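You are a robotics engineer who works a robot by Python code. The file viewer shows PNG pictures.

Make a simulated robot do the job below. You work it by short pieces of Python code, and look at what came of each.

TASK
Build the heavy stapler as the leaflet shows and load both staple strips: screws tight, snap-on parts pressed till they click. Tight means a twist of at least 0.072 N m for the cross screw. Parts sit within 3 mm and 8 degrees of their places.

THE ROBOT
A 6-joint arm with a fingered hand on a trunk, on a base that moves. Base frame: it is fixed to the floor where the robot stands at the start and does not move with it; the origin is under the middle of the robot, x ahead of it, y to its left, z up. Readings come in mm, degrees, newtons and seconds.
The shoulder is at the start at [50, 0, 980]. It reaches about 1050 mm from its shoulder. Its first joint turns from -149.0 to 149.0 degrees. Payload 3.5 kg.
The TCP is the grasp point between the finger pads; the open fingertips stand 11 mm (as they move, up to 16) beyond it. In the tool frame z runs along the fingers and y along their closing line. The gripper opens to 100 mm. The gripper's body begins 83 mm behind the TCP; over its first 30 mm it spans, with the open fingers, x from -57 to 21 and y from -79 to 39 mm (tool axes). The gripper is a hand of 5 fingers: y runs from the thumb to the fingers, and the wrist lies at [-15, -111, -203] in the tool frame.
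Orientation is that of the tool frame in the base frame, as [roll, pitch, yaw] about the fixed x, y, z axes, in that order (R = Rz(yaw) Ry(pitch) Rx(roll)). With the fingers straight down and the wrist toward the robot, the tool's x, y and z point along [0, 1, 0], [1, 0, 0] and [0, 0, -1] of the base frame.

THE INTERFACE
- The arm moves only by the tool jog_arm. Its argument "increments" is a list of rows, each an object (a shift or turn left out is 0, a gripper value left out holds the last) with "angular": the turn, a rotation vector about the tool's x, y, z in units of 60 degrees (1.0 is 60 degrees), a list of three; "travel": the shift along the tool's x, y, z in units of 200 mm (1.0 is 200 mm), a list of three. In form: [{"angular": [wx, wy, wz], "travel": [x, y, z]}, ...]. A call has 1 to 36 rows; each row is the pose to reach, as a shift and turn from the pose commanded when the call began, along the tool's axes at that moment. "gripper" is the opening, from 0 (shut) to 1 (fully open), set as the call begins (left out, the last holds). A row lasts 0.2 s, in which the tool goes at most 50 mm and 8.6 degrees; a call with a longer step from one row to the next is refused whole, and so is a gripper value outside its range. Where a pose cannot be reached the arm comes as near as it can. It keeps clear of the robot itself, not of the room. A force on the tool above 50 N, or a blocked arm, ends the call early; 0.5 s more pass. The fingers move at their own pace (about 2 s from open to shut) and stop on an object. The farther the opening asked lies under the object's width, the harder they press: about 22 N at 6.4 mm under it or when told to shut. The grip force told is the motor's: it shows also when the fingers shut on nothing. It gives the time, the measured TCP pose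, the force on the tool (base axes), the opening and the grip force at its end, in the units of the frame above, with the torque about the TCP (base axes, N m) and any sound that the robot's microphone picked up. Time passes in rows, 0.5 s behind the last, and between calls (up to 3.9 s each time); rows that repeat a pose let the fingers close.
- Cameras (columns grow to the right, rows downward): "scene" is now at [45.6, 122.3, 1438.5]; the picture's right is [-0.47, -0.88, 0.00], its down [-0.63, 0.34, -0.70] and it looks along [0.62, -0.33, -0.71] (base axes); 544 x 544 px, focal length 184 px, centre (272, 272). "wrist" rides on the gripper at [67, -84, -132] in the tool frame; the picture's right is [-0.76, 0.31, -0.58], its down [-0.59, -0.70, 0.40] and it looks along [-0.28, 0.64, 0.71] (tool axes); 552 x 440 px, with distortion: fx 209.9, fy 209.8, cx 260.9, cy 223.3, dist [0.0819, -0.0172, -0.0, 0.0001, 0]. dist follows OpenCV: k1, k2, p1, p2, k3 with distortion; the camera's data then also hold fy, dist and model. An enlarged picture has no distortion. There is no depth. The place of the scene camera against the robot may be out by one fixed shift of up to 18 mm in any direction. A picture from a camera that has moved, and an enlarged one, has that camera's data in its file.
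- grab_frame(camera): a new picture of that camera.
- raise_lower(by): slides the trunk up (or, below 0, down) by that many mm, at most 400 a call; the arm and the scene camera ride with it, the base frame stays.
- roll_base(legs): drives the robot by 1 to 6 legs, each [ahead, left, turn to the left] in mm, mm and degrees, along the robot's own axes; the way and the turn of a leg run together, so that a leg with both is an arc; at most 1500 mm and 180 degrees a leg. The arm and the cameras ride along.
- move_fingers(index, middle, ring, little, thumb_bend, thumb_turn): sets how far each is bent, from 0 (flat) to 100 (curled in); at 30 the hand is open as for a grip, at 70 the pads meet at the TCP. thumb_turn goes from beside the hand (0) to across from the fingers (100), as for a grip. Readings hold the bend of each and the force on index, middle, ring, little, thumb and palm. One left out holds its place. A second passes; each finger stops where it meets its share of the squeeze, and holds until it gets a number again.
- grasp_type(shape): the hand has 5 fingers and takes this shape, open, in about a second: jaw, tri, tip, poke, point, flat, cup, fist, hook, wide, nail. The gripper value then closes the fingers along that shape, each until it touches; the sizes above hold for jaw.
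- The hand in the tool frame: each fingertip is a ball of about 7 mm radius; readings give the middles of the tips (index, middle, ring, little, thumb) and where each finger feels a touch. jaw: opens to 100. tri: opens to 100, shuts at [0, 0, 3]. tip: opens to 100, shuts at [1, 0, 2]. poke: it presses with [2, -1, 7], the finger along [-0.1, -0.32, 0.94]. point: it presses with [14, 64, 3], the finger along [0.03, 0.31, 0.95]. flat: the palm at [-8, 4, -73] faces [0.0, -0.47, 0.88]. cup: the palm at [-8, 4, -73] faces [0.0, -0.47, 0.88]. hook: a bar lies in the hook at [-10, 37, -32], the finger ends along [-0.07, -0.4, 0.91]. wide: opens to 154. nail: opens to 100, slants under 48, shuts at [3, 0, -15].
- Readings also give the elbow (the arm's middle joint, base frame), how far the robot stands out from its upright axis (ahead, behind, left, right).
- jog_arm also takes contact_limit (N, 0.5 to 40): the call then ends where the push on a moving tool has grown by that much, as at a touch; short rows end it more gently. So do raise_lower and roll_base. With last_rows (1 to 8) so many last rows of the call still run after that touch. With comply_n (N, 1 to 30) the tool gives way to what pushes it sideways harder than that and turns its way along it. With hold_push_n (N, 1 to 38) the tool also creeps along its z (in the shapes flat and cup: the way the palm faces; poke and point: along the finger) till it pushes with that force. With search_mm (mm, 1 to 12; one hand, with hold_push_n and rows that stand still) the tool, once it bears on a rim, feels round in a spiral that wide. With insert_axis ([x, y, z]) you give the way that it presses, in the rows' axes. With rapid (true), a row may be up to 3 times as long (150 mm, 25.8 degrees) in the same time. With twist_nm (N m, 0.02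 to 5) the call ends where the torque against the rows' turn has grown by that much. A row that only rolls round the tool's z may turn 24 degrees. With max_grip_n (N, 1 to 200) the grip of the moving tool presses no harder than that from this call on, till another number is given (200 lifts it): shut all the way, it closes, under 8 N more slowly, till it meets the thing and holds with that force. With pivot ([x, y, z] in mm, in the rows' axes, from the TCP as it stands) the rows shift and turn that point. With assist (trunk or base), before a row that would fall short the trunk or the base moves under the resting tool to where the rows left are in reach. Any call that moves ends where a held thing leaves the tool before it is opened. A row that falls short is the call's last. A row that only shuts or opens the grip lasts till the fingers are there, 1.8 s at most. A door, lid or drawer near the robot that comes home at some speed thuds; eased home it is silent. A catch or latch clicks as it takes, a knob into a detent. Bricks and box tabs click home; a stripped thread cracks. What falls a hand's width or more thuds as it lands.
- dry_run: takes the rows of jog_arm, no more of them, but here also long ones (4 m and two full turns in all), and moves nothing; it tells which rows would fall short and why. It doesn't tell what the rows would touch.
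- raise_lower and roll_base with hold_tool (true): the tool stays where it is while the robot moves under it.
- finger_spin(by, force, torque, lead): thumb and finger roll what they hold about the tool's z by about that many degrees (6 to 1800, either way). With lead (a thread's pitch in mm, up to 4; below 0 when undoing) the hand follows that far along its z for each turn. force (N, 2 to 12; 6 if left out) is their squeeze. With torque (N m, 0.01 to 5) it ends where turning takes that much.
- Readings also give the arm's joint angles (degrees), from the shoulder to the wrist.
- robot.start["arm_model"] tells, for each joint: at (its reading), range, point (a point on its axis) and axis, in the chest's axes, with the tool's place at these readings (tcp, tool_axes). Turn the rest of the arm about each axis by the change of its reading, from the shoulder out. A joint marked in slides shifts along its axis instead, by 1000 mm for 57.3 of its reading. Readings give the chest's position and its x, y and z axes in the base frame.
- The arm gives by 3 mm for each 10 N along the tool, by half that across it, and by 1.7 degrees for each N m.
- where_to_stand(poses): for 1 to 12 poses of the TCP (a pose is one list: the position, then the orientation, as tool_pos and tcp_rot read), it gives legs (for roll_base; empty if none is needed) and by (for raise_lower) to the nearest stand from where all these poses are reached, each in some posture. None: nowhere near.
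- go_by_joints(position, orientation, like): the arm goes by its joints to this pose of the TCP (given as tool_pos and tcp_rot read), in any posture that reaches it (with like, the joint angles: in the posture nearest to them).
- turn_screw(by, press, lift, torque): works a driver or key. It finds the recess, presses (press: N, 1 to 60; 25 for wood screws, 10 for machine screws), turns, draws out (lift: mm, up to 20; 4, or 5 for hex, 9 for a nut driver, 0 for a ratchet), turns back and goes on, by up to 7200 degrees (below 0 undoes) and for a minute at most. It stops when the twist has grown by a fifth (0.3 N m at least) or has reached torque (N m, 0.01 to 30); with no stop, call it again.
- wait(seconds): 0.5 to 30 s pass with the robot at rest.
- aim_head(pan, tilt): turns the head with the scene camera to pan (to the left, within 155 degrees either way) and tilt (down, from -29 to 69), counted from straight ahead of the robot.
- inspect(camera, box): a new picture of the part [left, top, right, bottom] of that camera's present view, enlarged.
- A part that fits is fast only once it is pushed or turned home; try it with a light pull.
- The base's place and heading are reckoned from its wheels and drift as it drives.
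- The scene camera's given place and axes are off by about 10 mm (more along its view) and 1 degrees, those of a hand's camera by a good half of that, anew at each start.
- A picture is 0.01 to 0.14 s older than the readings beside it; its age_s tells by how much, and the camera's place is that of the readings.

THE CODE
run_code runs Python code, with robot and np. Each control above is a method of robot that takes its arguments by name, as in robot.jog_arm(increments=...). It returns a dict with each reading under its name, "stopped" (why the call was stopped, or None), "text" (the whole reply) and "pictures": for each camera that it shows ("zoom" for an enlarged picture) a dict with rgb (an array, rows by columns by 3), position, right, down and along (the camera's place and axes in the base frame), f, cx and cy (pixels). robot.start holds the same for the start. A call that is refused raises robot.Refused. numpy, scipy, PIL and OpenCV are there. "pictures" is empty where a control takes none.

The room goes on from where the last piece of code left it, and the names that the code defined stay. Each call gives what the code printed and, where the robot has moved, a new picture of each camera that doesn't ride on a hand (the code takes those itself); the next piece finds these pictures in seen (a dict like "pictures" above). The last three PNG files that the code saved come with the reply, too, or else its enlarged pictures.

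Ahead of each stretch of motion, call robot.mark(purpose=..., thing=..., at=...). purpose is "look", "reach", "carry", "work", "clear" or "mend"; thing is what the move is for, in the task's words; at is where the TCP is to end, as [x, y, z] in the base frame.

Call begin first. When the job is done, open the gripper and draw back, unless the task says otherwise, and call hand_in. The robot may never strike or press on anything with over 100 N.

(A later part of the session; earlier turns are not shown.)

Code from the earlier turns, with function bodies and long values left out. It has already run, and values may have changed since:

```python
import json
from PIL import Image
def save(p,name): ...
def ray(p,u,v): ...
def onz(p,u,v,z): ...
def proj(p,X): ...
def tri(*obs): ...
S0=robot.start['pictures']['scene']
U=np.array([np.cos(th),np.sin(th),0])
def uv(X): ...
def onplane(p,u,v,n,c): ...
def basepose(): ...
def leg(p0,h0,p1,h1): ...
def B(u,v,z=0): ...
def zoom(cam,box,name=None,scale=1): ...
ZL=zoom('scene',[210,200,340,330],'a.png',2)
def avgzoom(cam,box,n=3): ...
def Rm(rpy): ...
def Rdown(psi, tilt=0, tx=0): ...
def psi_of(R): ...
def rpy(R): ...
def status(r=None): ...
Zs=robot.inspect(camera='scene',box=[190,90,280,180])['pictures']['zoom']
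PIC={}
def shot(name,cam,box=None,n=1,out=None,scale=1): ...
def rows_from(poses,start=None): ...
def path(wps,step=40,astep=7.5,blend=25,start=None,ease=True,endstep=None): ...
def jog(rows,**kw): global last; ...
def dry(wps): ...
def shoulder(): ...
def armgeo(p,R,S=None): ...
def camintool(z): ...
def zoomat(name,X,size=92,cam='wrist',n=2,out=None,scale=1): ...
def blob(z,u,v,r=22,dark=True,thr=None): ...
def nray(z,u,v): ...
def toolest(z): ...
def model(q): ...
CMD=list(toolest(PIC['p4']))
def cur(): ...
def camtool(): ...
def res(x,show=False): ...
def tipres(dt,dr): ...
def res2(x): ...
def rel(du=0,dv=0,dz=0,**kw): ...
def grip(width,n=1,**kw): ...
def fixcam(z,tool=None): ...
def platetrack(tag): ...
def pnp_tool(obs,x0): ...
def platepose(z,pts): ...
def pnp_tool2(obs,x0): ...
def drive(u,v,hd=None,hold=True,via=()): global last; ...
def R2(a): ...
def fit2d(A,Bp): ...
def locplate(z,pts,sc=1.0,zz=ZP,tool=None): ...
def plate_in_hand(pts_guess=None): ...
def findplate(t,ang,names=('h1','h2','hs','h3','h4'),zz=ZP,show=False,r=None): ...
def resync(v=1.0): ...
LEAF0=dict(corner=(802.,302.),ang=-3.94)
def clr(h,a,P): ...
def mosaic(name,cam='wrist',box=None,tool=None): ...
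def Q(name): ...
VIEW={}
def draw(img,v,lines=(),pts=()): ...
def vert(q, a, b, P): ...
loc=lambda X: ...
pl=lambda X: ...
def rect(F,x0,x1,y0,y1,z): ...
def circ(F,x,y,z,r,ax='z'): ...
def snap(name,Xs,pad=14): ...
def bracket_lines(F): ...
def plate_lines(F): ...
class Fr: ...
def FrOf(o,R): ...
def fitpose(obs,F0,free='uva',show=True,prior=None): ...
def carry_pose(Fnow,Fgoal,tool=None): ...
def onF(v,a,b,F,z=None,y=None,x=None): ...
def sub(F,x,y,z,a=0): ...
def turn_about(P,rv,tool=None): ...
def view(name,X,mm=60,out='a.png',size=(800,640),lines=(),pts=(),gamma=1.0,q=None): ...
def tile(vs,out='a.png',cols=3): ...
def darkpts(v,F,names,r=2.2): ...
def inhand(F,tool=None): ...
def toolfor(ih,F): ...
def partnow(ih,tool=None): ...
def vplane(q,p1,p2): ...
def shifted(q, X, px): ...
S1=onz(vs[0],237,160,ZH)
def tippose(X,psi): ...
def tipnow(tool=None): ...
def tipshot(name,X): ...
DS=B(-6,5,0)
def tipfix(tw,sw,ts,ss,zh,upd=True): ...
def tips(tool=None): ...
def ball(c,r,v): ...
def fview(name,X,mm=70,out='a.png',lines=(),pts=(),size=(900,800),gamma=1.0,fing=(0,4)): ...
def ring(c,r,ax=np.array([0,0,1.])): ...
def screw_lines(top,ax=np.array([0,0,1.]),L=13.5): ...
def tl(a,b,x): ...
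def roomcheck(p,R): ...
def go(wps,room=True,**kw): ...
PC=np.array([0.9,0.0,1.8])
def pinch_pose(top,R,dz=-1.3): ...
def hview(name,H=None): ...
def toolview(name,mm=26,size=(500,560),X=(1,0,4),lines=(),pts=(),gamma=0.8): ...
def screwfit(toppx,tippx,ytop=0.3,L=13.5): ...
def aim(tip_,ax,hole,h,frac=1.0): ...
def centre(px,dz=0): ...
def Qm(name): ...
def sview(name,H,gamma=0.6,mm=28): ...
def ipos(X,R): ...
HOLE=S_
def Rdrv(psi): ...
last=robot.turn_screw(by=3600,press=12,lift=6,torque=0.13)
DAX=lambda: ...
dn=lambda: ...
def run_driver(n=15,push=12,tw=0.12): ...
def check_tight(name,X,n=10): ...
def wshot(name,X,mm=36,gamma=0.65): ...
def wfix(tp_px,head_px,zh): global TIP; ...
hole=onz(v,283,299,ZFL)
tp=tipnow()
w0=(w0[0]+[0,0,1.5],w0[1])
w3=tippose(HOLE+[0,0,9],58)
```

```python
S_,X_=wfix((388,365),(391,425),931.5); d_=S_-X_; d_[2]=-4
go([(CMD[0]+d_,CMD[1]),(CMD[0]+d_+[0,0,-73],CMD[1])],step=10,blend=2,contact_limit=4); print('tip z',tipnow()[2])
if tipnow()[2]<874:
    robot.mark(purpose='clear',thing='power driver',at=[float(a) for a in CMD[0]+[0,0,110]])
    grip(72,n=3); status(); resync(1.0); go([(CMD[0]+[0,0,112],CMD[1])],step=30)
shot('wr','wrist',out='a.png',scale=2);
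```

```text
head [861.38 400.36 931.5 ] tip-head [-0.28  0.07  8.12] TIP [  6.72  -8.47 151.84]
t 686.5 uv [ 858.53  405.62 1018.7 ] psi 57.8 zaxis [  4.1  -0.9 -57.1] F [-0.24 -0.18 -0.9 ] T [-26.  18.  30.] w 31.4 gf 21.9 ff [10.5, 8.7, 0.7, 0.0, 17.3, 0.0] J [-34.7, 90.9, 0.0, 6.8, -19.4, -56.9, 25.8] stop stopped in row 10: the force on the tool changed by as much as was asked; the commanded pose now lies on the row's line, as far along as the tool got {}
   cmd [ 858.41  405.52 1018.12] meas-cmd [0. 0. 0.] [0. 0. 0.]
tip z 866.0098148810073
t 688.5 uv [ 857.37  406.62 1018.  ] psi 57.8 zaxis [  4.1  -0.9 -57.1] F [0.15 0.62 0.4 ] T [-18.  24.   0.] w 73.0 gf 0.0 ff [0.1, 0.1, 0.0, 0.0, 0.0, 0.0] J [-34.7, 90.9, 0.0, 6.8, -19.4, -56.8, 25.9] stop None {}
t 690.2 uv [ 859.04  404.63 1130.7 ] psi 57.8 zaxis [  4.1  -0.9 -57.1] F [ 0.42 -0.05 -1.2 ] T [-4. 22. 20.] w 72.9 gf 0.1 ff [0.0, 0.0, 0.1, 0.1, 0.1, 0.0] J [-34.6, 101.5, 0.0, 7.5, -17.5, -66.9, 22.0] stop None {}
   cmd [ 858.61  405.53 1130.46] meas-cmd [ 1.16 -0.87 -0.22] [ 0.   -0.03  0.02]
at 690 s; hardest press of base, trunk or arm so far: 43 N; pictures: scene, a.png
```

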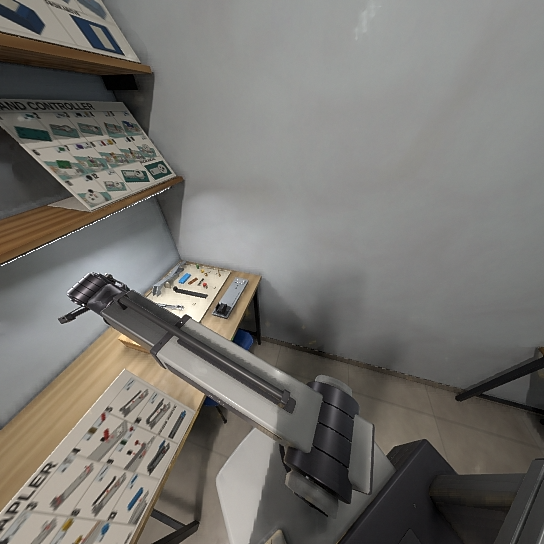

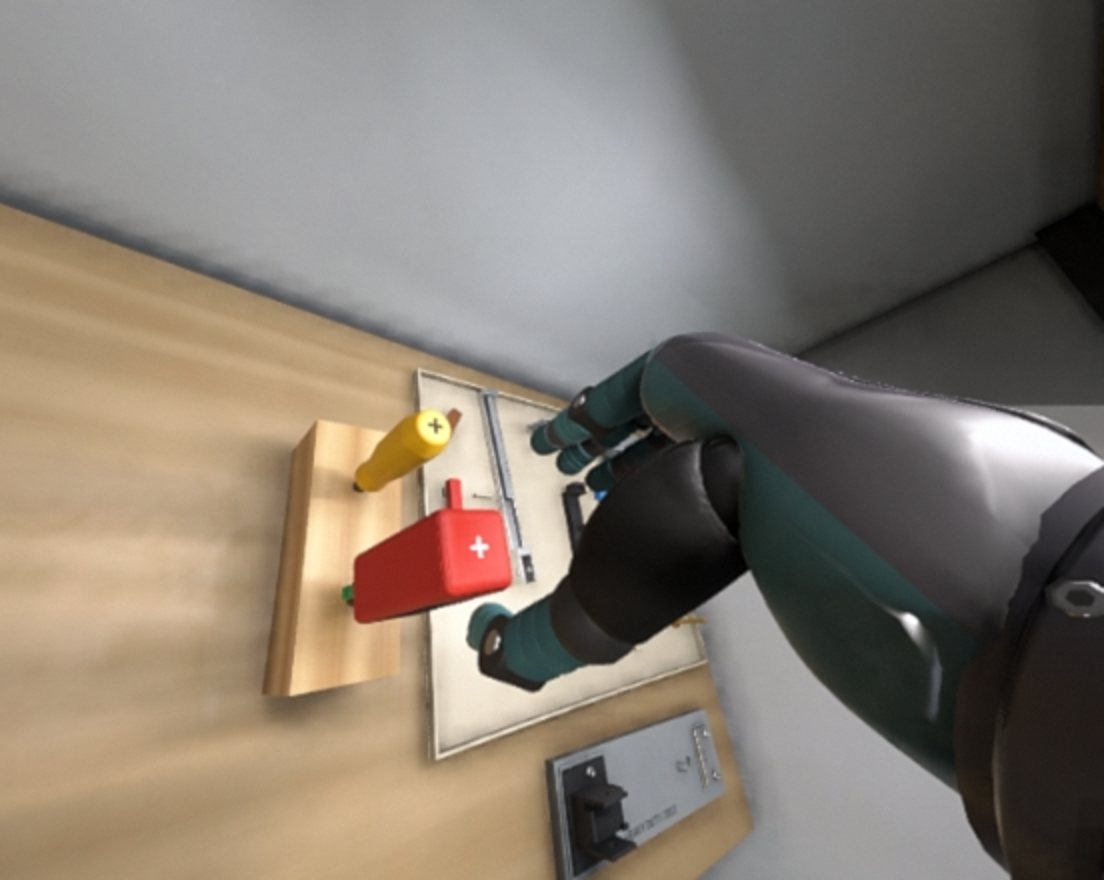

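```python
print(LEAF0)
z=shot('lf1','scene',[0,340,204,544],n=2,out='a.png',scale=2); print(z['rgb'].shape)
Image.fromarray(S1['rgb']).resize((1088,1088),Image.BICUBIC).save('b.png'); print(uv(np.array(S1['position'])))
```

```text
{'corner': (802.0, 302.0), 'ang': -3.94}
(544, 544, 3)
Traceback (most recent call last):
  File "code224", line 3, in <module>
    Image.fromarray(S1['rgb']).resize((1088,1088),Image.BICUBIC).save('b.png'); print(uv(np.array(S1['position'])))
                    ~~^^^^^^^
IndexError: only integers, slices (`:`), ellipsis (`...`), numpy.newaxis (`None`) and integer or boolean arrays are valid indices
at 690 s; hardest press of base, trunk or arm so far: 43 N; pictures: a.png
```

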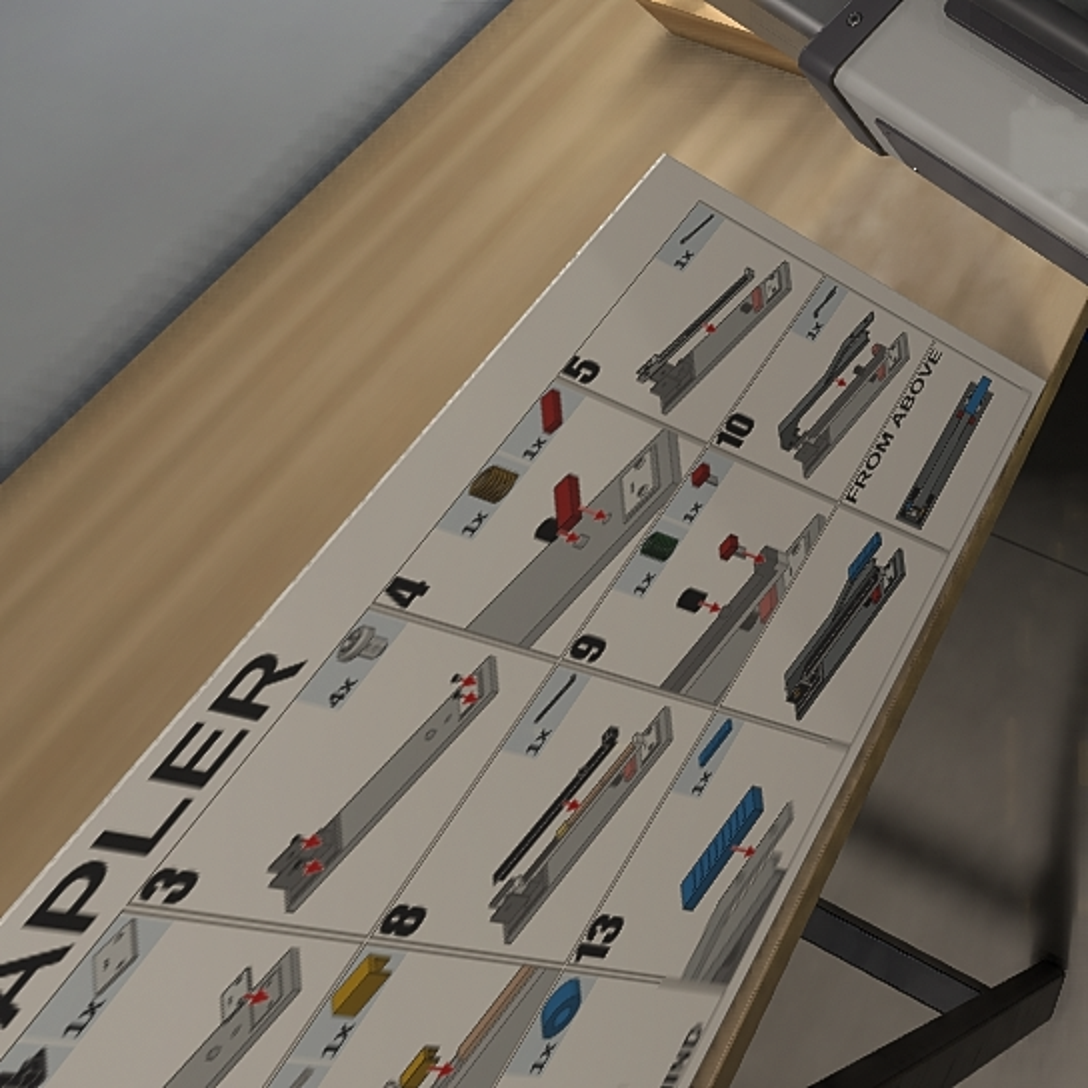

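```python
z=PIC['lf1']
tr=onz(z,333,76.5,1126); tl_=onz(z,0,461,1126); br=onz(z,522.5,190.5,862); bl_=onz(z,346.5,543.5,862)
for nm,a in (('tr',tr),('tl',tl_),('br',br),('bl',bl_)): print(nm,uv(a))
a_=uv(tr-tl_); b_=uv(br-bl_); print(np.degrees(np.arctan2(a_[1],a_[0])),np.degrees(np.arctan2(b_[1],b_[0])), uv(DS))
print('bench edge',uv(onz(z,544,150,860)),uv(onz(z,360,543,860)))
print([k for k in PIC if PIC[k]['cam']=='scene'][:30])
for k in ('S0','Za','Zs'): 
    q=globals()[k]; print(k,type(q), uv(np.array(q['position'])) if isinstance(q,dict) else '')
```

```text
tr [ 697.25  251.77 1126.  ]
tl [ 437.77  267.03 1126.  ]
br [687.84 102.96 862.  ]
bl [407.03 115.47 862.  ]
-3.365877457126882 -2.550523101683501 [-6.  5.  0.]
bench edge [737.27  99.74 860.  ] [409.94 104.18 860.  ]
['p3', 't1', 's5', 't2', 't3', 't4', 't5', 't6', 't7', 't8', 't9', 't10', 't11', 't12', 'L1', 't13', 't14', 'Ms1s', 'sc', 'd20s', 'sc2', 'd33s', 'd34s', 'd35s', 'd36s', 'sc3', 'd40s', 'd41s', 'd44s', 'd45s']
S0 <class 'dict'> [ -39.04  124.55 1438.5 ]
Za <class 'dict'> [ -39.04  124.55 1438.5 ]
Zs <class 'dict'> [ 265.87 -239.31 1444.7 ]
at 690 s; hardest press of base, trunk or arm so far: 43 N; pictures: none, as the robot has not moved
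```

```python
Image.fromarray(S0['rgb']).resize((1088,1088),Image.BICUBIC).save('a.png')
Image.fromarray(ZL['rgb']).resize((1088,1088),Image.BICUBIC).save('b.png'); print(uv(np.array(ZL['position'])))
Image.fromarray(Zs['rgb']).resize((1088,1088),Image.BICUBIC).save('c.png')
```

```text
[ 265.87 -239.31 1444.7 ]
at 690 s; hardest press of base, trunk or arm so far: 43 N; pictures: a.png, b.png, c.png
```

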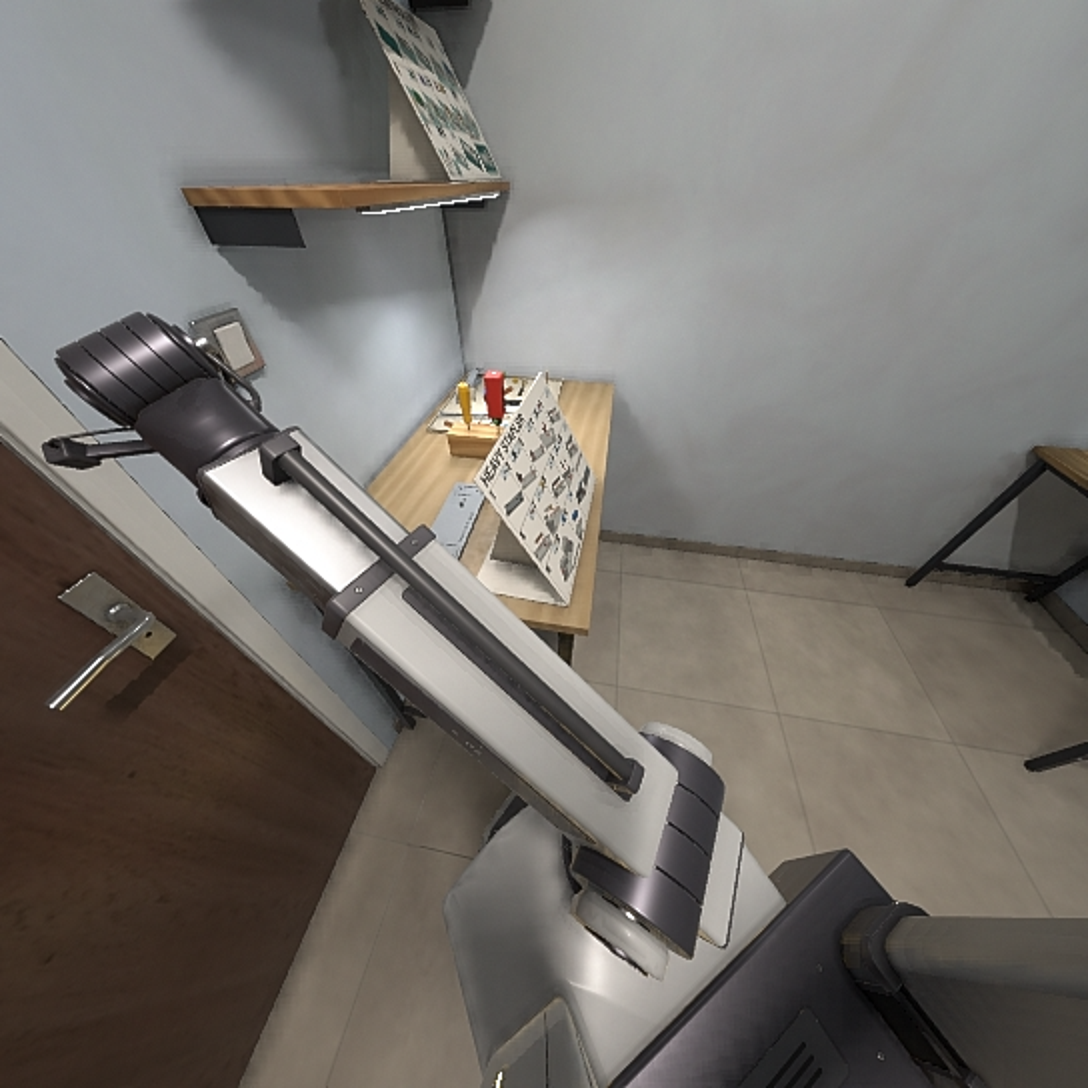

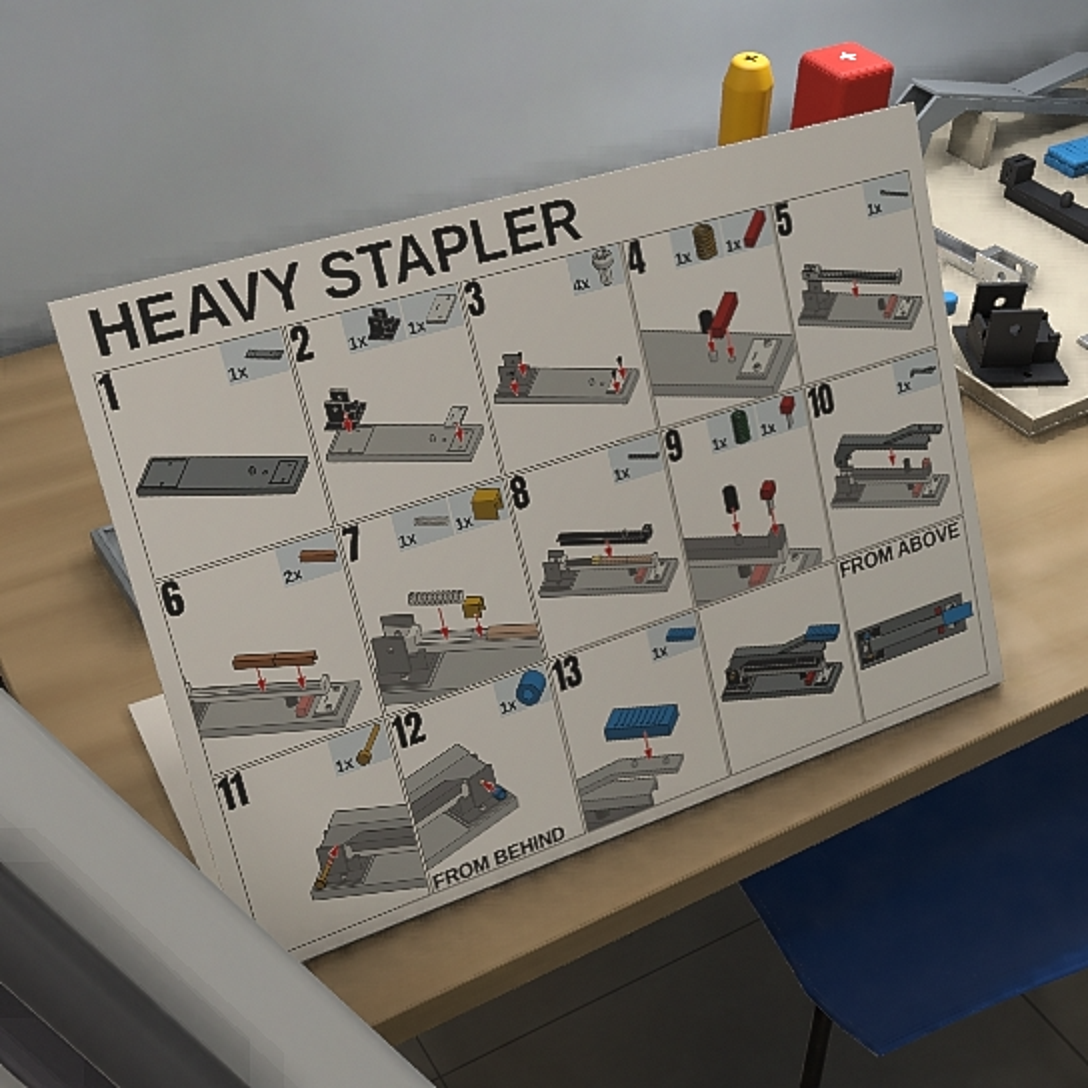

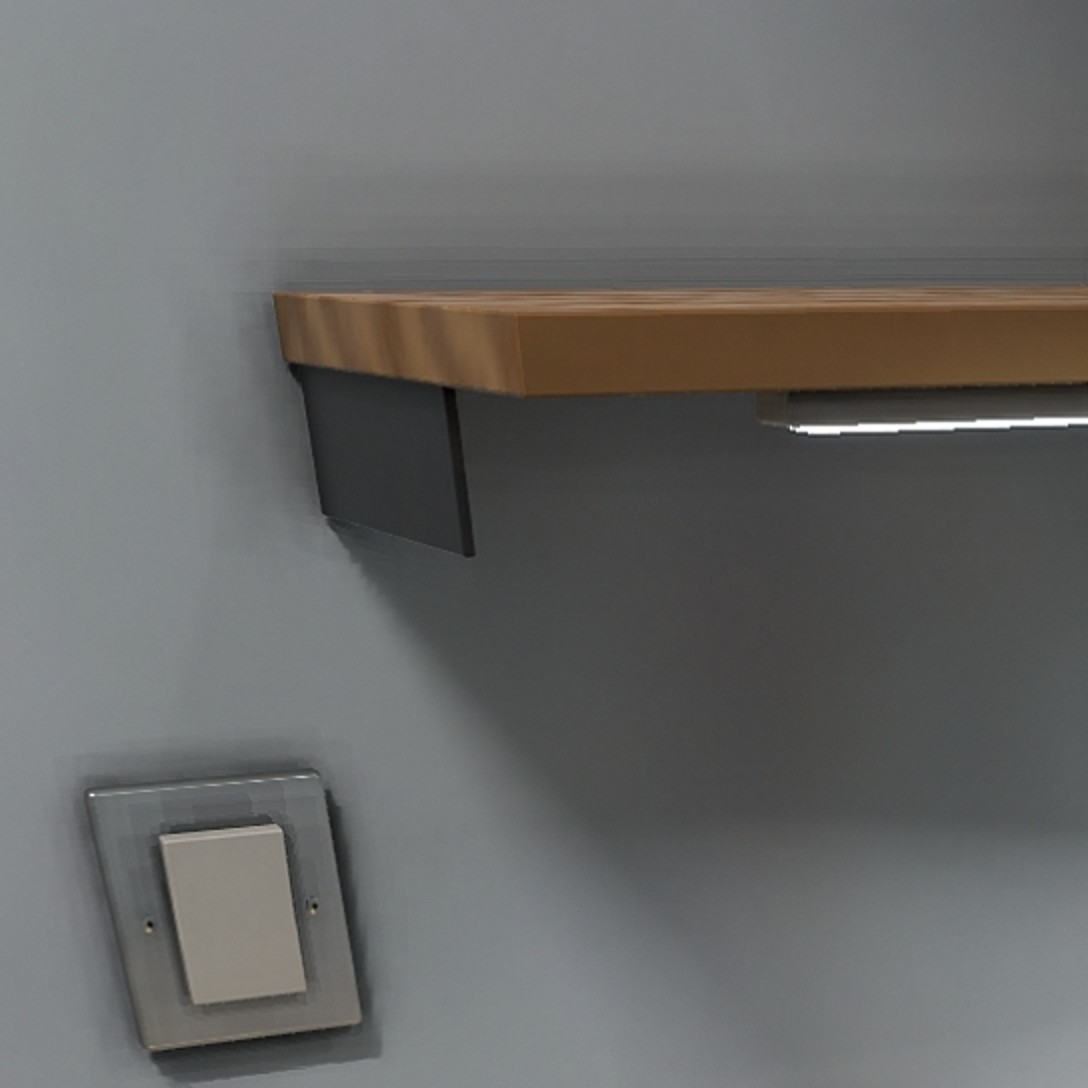

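```python
def benchfr(e0,e1,corner):
    d=(e1-e0)/np.linalg.norm(e1-e0); n=np.cross([0,0,1.],d); return lambda X:np.array([(X-corner)@d,(X-e0)@n]).round(1)
o=lambda a,b,zz:onz(ZL,a/2,b/2,zz)
f0=benchfr(o(383,1017,860),o(1088,683,860),o(1033,434,860))
print('first: tr',f0(o(912,102,1126)),'tl',f0(o(48,302,1126)),'br',f0(o(1002,681,862)),'b',f0(o(305,962,862)),'tray corner',f0(o(1033,434,860)),'driver',f0(o(847,57,1090)))
z2=shot('lf2','scene',[130,290,266,426],n=2,out='a.png',scale=2)
```

```text
first: tr [-171.1  171. ] tl [-590.4  195. ] br [-176.8   22.6] b [-573.6   41.7] tray corner [  0.  184.9] driver [-104.9  295.9]
at 690 s; hardest press of base, trunk or arm so far: 43 N; pictures: a.png
```

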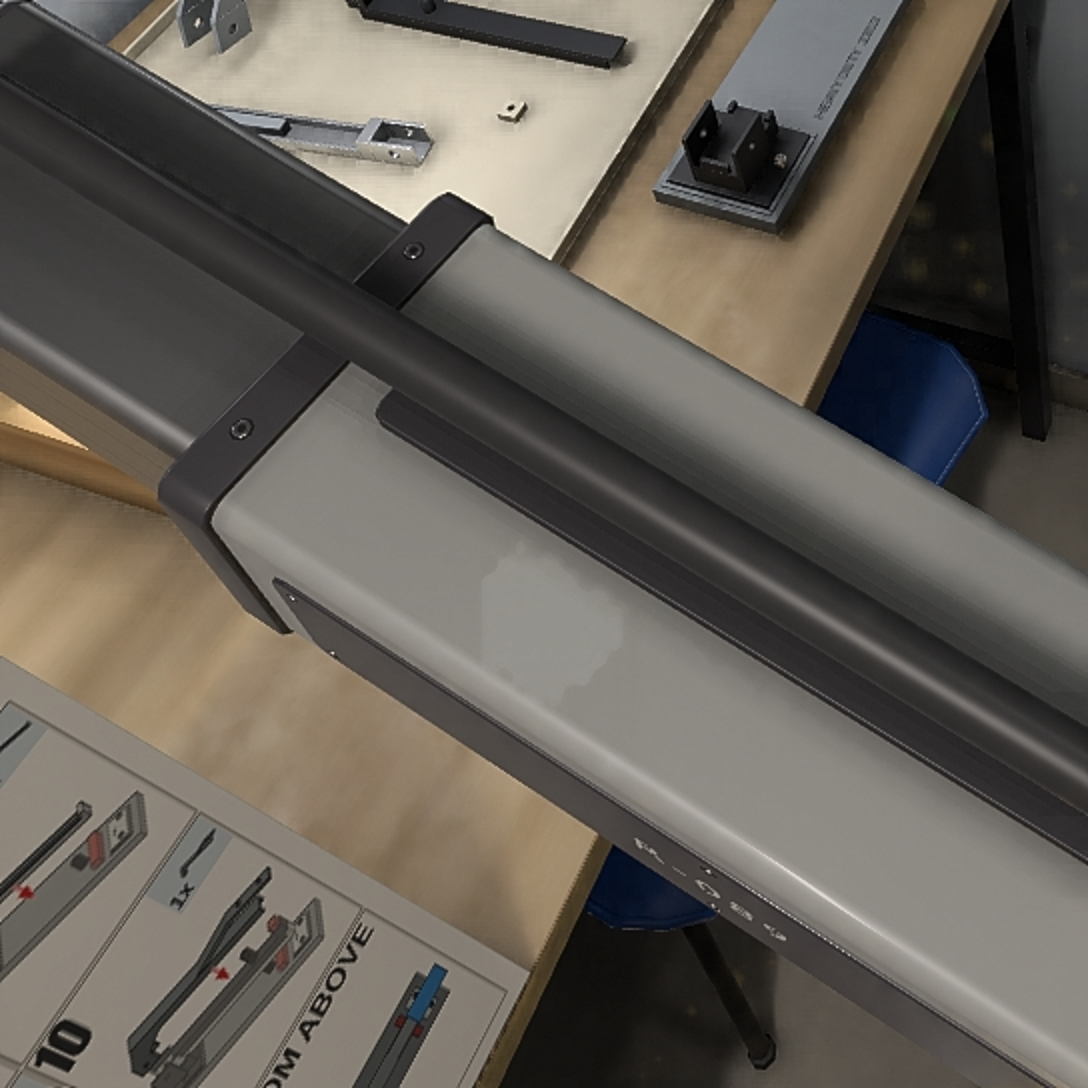

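```python
Rl_=Rdown(87,tx=30); print(uv(Rl_[:,1]),uv(Rl_[:,2]))
E_=B(505,257.5,1126); tg=(E_-Rl_[:,2]*32,Rl_); print(armgeo(*tg))
robot.mark(purpose='reach',thing='leaflet (to put it back)',at=[float(a) for a in E_+Rl_[:,2]*15])
go([(B(820,385,1175),Rdown(62,tx=5)),(B(620,300,1190),Rdown(80,tx=22)),(tg[0]-Rl_[:,2]*15,Rl_)],step=40,blend=25)
last=robot.grasp_type(shape='tri'); go([tg],step=15,gripper=0.34,max_grip_n=10,hold=2)
snap('lf3',[E_+B(60,0),E_+B(-40,0),tips()[0],tips()[4]],pad=10)
el=B(np.cos(np.radians(-3)),np.sin(np.radians(-3)))
view('lf3',E_,130,size=(900,700),lines=[[E_-el*60,E_+el*60]]);
```

```text
[ 0.05  0.86 -0.5 ] [-0.03 -0.5  -0.87]
{'W': array([ 521.1 ,  278.06, 1385.02]), 'L': 608, 'elev': 17, 'bend': 100}
t 693.5 uv [ 504.47  280.57 1167.  ] psi 86.6 zaxis [ -1.4 -28.5 -49.7] F [0.13 0.48 0.3 ] T [10. 20. 10.] w 72.9 gf 0.1 ff [0.0, 0.1, 0.0, 0.1, 0.0, 0.0] J [-61.6, 107.7, 0.0, 8.0, -2.4, -101.1, 18.9] stop None {}
   cmd [ 505.91  280.93 1166.69] meas-cmd [-0.73 -0.08 -0.03] [ 0.03 -0.16 -0.27]
t 695.5 uv [ 507.01  272.41 1153.9 ] psi 87.3 zaxis [ -1.6 -28.8 -49.5] F [-0.2  0.1 -0.3] T [-18. -26. -20.] w 52.8 gf 0.0 ff [0.0, 0.1, 0.0, 0.0, 0.0, 0.0] J [-61.5, 106.7, 0.0, 7.4, -1.9, -100.1, 18.5] stop None {}
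   cmd [ 506.22  273.23 1153.93] meas-cmd [ 1.18 -0.78  0.67] [-0.19  0.24  0.15]
at 696 s; hardest press of base, trunk or arm so far: 43 N; pictures: scene, a.png
```

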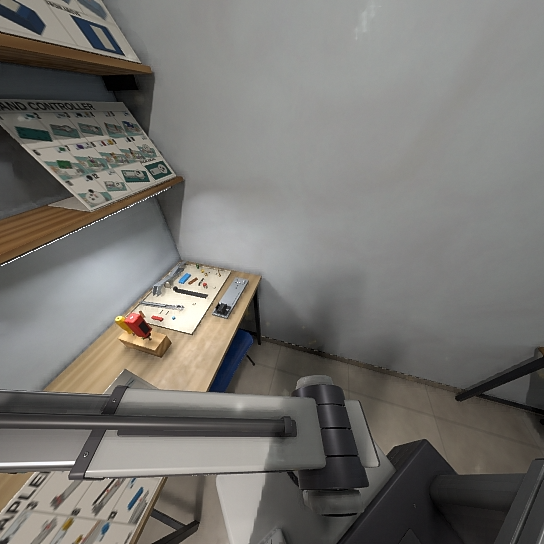

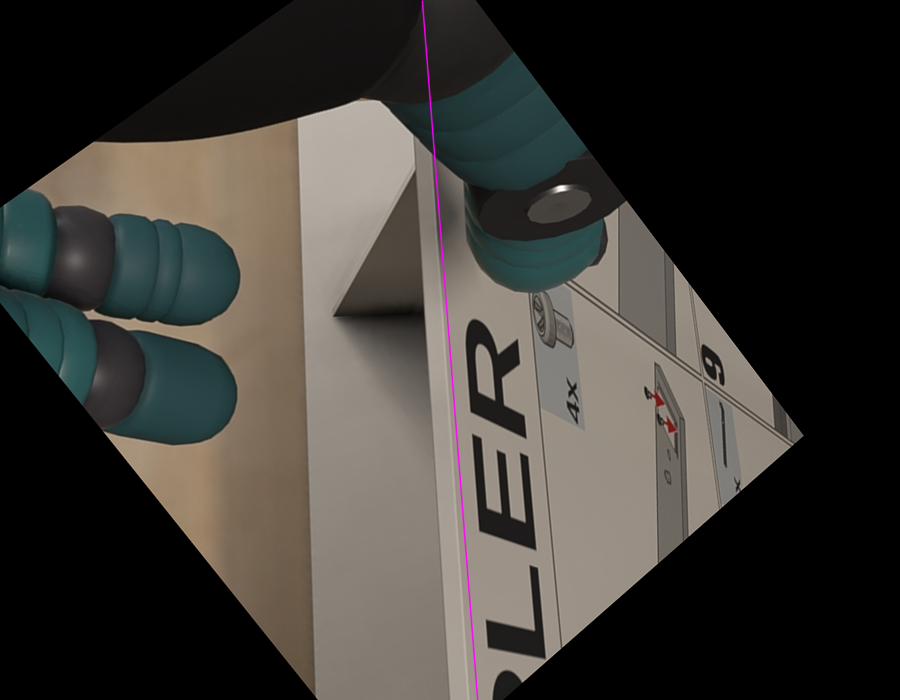

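```python
v=VIEW['a']; print('prop',uv(onz(v,333,315,861))); e0=onz(v,432,350,1126); e1=onz(v,459,690,1126); print(uv(e0),uv(e1))
Eg=e0; g_=(Eg+Rl_[:,2]*15,Rl_)
go([g_],step=12,contact_limit=2.5)
grip(0,n=6,max_grip_n=10); status(); print(last.get('touch'))
if last['gripper_force']>6:
    robot.mark(purpose='carry',thing='leaflet back to its first place',at=[float(a) for a in CMD[0]+B(83,19)])
    go([(CMD[0]+B(83,19,0.5),CMD[1])],step=6,contact_limit=12)
shot('wr','wrist',out='a.png',scale=1.5);
```

```text
prop [621.18 284.17 861.  ]
[ 505.33  260.08 1126.  ] [ 457.2   262.37 1126.  ]
t 698.1 uv [ 505.07  252.92 1113.7 ] psi 87.3 zaxis [ -1.6 -28.8 -49.5] F [-0.32 -0.89  0.4 ] T [ 34. -11. -20.] w 34.3 gf 0.1 ff [0.0, 0.0, 0.1, 0.0, 0.0, 0.0] J [-62.2, 103.4, 0.0, 5.7, -2.0, -96.9, 19.3] stop None {}
   cmd [ 504.97  252.61 1113.06] meas-cmd [0.15 0.08 0.18] [-0.17  0.23  0.18]
t 701.2 uv [ 504.79  252.95 1113.8 ] psi 87.3 zaxis [ -1.6 -28.8 -49.5] F [-0.95  0.4   0.3 ] T [-24. -18. -30.] w 0.6 gf 10.5 ff [4.5, 4.0, 0.0, 0.0, 7.8, 0.0] J [-62.3, 103.4, 0.0, 5.7, -2.0, -96.9, 19.3] stop None {}
[[7.9, 1.3, 2.2], [-9.6, 0.8, 4.1], None, None, [0.7, -2.3, 2.0]]
t 705.1 uv [ 588.55  271.31 1114.3 ] psi 87.3 zaxis [ -1.7 -28.8 -49.5] F [-1.03 -0.8   0.  ] T [  3. -36. -50.] w 0.1 gf 10.0 ff [7.0, 3.2, 0.0, 0.0, 9.4, 0.1] J [-53.6, 103.4, 0.0, 5.7, -1.0, -96.6, 10.9] stop None {}
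   cmd [ 588.15  271.65 1113.64] meas-cmd [0.75 0.16 0.37] [-0.11  0.19  0.08]
at 705 s; hardest press of base, trunk or arm so far: 43 N; pictures: scene, a.png
```

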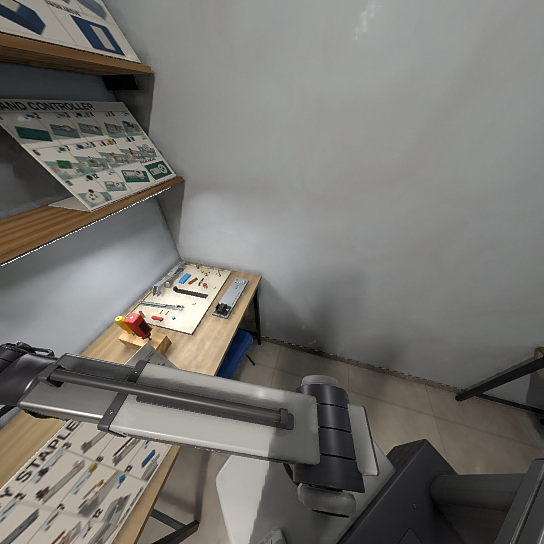

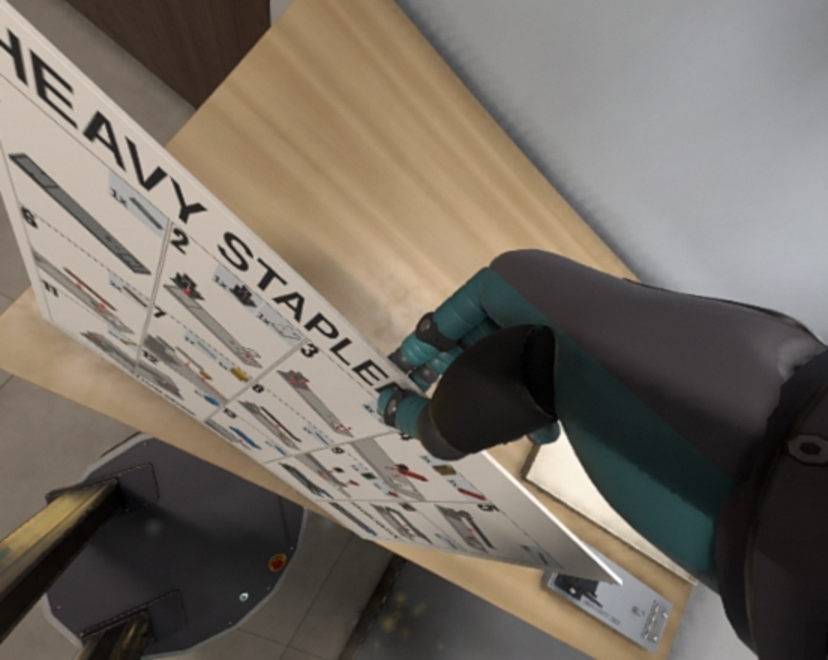

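```python
robot.mark(purpose='clear',thing='leaflet',at=[float(a) for a in CMD[0]-Rl_[:,2]*50])
grip(30,n=2); go([(CMD[0]-Rl_[:,2]*50,CMD[1])],step=20)
print(json.dumps(robot.start['arm_model'],indent=0)[:2500].replace('\n',' '))
z=shot('lf4','scene',[60,320,240,500],n=1,out='a.png',scale=1.5)
```

```text
t 708.3 uv [ 588.45  296.69 1156.8 ] psi 87.4 zaxis [ -1.4 -28.7 -49.6] F [0.67 0.77 0.6 ] T [ 12. -16.  50.] w 30.9 gf 0.0 ff [0.0, 0.0, 0.1, 0.0, 0.0, 0.0] J [-53.2, 106.9, 0.0, 7.8, -0.9, -100.1, 10.3] stop None {}
   cmd [ 589.43  296.62 1157.03] meas-cmd [-0.14  0.05  0.42] [-0.07  0.09  0.22]
{ "at": [ -31.79, 126.19, 0.0, 5.86, -18.51, -93.36, 25.22 ], "range": [ [ -147.0, 147.0 ], [ 38.0, 138.0 ], [ 0.0, 0.0 ], [ 0.0, 19.0 ], [ -164.0, 164.0 ], [ -115.0, 115.0 ], [ -172.0, 172.0 ] ], "point": [ [ 50.8, -1.0, -129.7 ], [ 50.9, -1.2, 0.3 ], [ 298.0, 151.6, 212.8 ], [ 382.0, 203.5, 285.0 ], [ 382.0, 203.5, 285.0 ], [ 450.6, 246.0, 344.0 ], [ 489.7, 246.1, 292.1 ] ], "axis": [ [ -0.0009, 0.0012, -1.0 ], [ 0.5269, -0.85, -0.0015 ], [ 0.0, 0.0, 0.0 ], [ 0.6865, 0.4245, 0.5904 ], [ 0.6865, 0.4245, 0.5904 ], [ 0.3405, -0.9051, 0.2548 ], [ 0.6012, 0.0012, -0.7991 ] ], "slides": [ false, false, false, true, false, false, false ], "tcp": [ 561.7, 261.3, 141.0 ], "tool_axes": [ [ 0.0001, 1.0, 0.0015 ], [ 1.0, -0.0001, -0.0008 ], [ -0.0008, 0.0015, -1.0 ] ] }
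at 708 s; hardest press of base, trunk or arm so far: 43 N; pictures: scene, a.png
```

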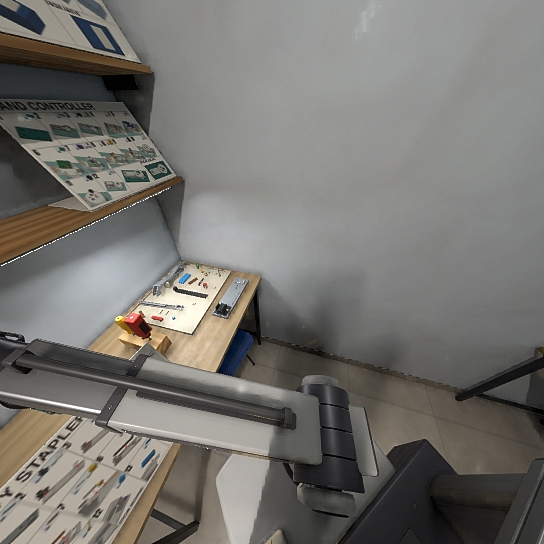

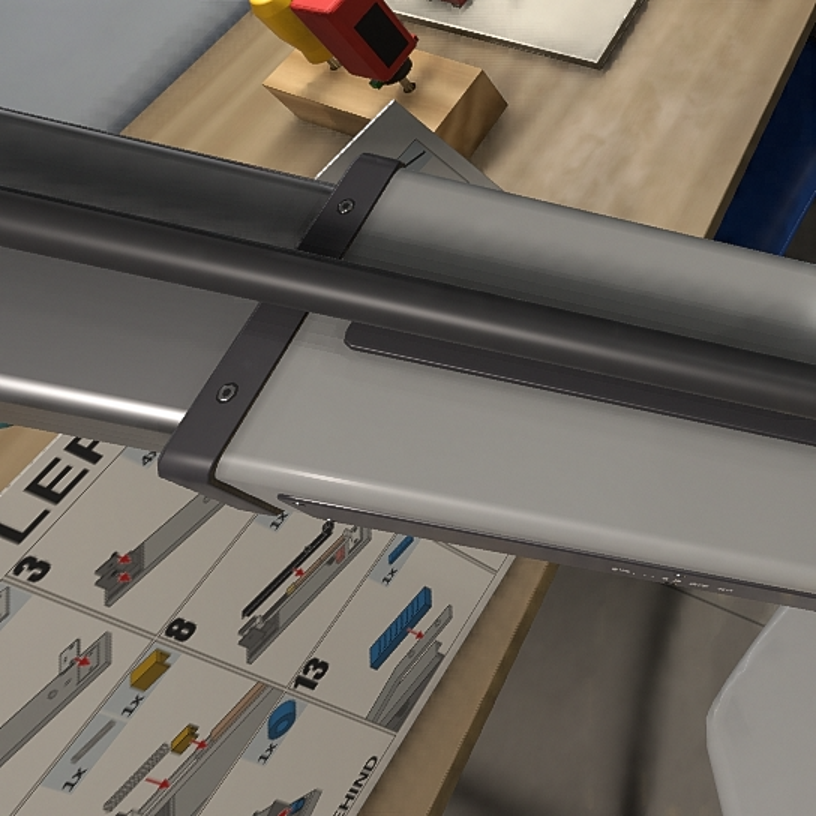

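```python
z=PIC['lf4']; o=lambda a,b,zz:onz(z,a/1.5,b/1.5,zz)
f1=benchfr(o(447,815,860),o(814,30,860),o(601,69,860)); print('leaflet tr now',f1(o(394,101,1126)),'first [-171 171]')
R_=Rdown(90,tilt=10); print(uv(R_[:,2]))
ST=B(984,493,882); tg=(ST+B(8,0,75),R_); print(armgeo(*tg))
robot.mark(purpose='reach',thing='paper stop',at=[float(a) for a in ST])
go([(B(760,330,1190),Rdown(88,tx=15)),(B(960,420,1160),Rdown(90,tilt=8,tx=3)),(B(1000,485,1050),R_),tg],step=42,blend=30,gripper=0.80,max_grip_n=200)
snap('st1',[ST+B(30,50),ST+B(-30,-50),ST+B(30,-50),ST+B(-30,50)],pad=10)
view('st1',ST+[0,0,-5],110,size=(1000,900),gamma=0.9); shot('wr','wrist',out='b.png',scale=1.5);
```

```text
leaflet tr now [-169.2  161.6] first [-171 171]
[-0.17 -0.   -0.98]
{'W': array([1042.02,  382.  , 1154.31]), 'L': 755, 'elev': -4, 'bend': 59}
t 712.8 uv [992.98 494.02 958.2 ] psi 90.0 zaxis [ -9.7  -0.  -56.5] F [ 0.45 -0.41 -0.1 ] T [0. 0. 0.] w 79.4 gf 0.1 ff [0.1, 0.1, 0.0, 0.0, 0.0, 0.1] J [-17.2, 85.8, 0.0, 15.8, 28.4, -58.5, -34.2] stop None {}
   cmd [992.7  493.12 957.49] meas-cmd [2.03 0.34 1.44] [ 0.03 -0.29  0.07]
at 713 s; hardest press of base, trunk or arm so far: 43 N; pictures: scene, a.png, b.png
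```

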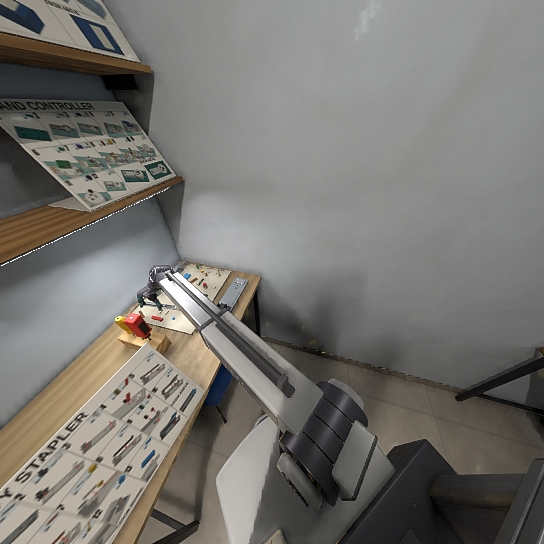

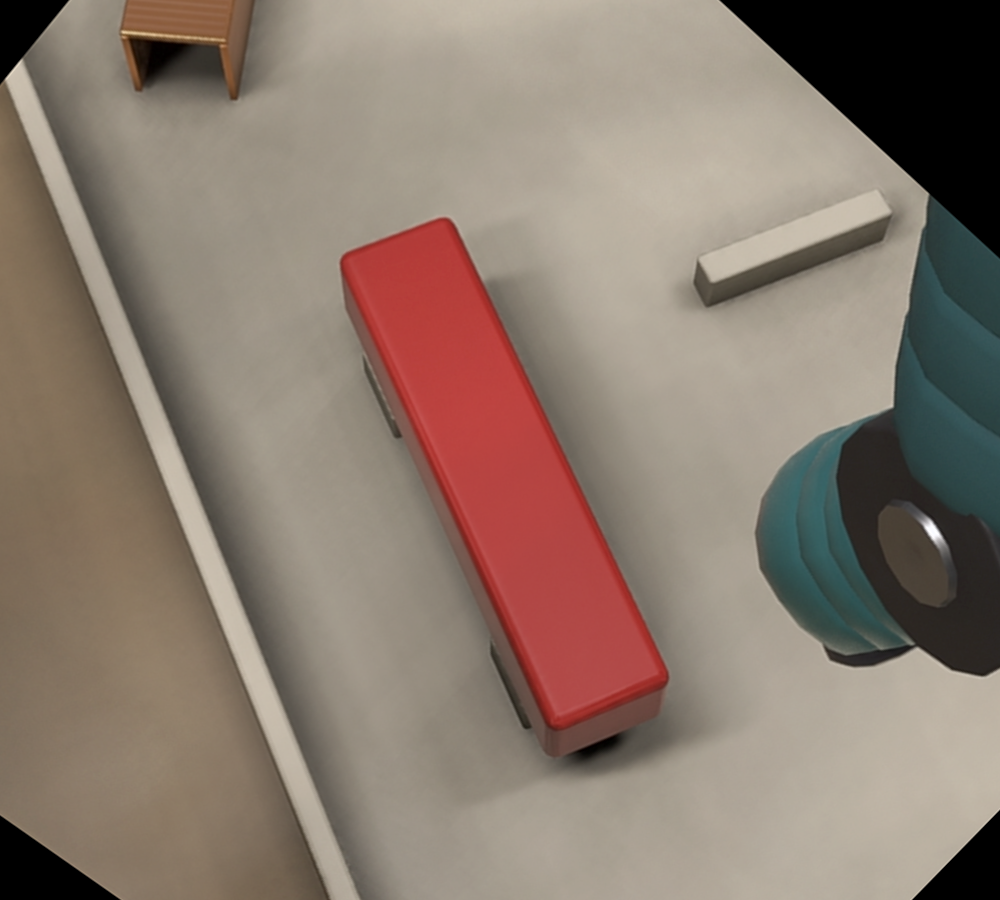

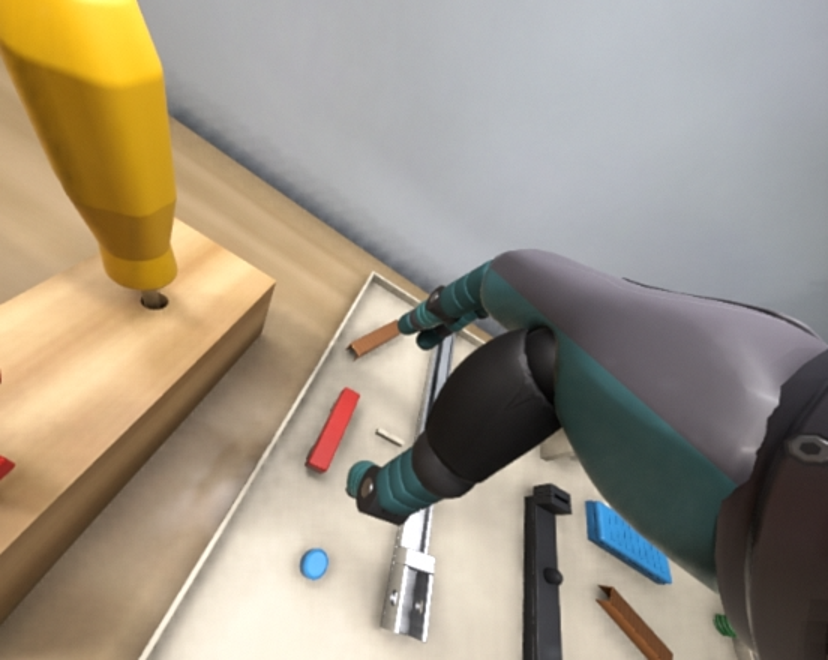

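```python
va=VIEW['a']; cs=[onz(va,*p_,884.5) for p_ in ((340,257),(452,214),(671,679),(552,731))]; ST=np.mean(cs,0); print([uv(c).round(1) for c in cs])
last=robot.grasp_type(shape='tip'); R_=Rdown(90,tilt=5)
go([(ST+[0,0,22]-R_@PC,R_)],step=20,gripper=0.70)
snap('st2',[ST+B(12,32),ST+B(-12,-32),ST+B(12,-32),ST+B(-12,32)],pad=10)
vb=view('st2',ST+[0,0,-5],80,size=(1000,900),gamma=0.9,lines=[cs+[cs[0]]])
```

```text
[array([975.5, 518.3, 884.5]), array([989. , 518.5, 884.5]), array([988.8, 459.8, 884.5]), array([975.5, 459.6, 884.5])]
t 714.9 uv [982.67 488.54 908.  ] psi 89.8 zaxis [ -5.    0.1 -57.1] F [-0.84  1.25  0.8 ] T [36.  3. 10.] w 72.6 gf 0.1 ff [0.0, 0.0, 0.1, 0.0, 0.1, 0.1] J [-18.9, 82.2, 0.0, 15.1, 24.9, -52.2, -34.9] stop None {}
   cmd [983.2  488.92 908.33] meas-cmd [-0.26 -0.47  0.43] [ 0.14  0.05 -0.14]
at 715 s; hardest press of base, trunk or arm so far: 43 N; pictures: scene, a.png
```

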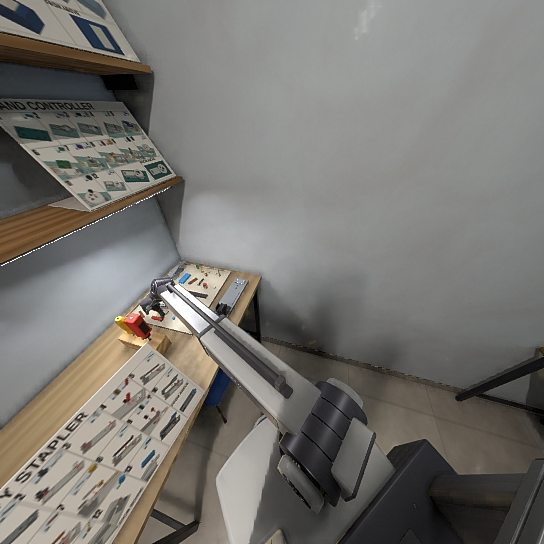

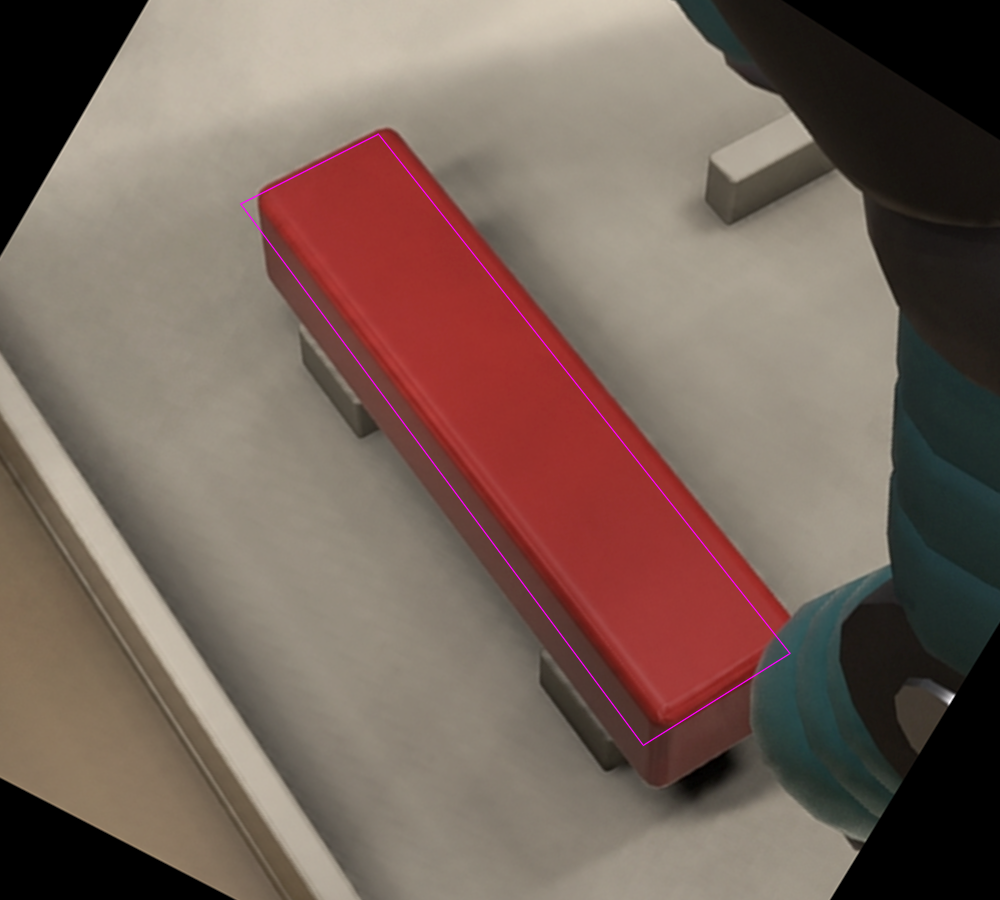

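```python
import inspect
status()
```

```text
t 714.9 uv [982.67 488.54 908.  ] psi 89.8 zaxis [ -5.    0.1 -57.1] F [-0.84  1.25  0.8 ] T [36.  3. 10.] w 72.6 gf 0.1 ff [0.0, 0.0, 0.1, 0.0, 0.1, 0.1] J [-18.9, 82.2, 0.0, 15.1, 24.9, -52.2, -34.9] stop None {}
at 715 s; hardest press of base, trunk or arm so far: 43 N; pictures: none, as the robot has not moved
```

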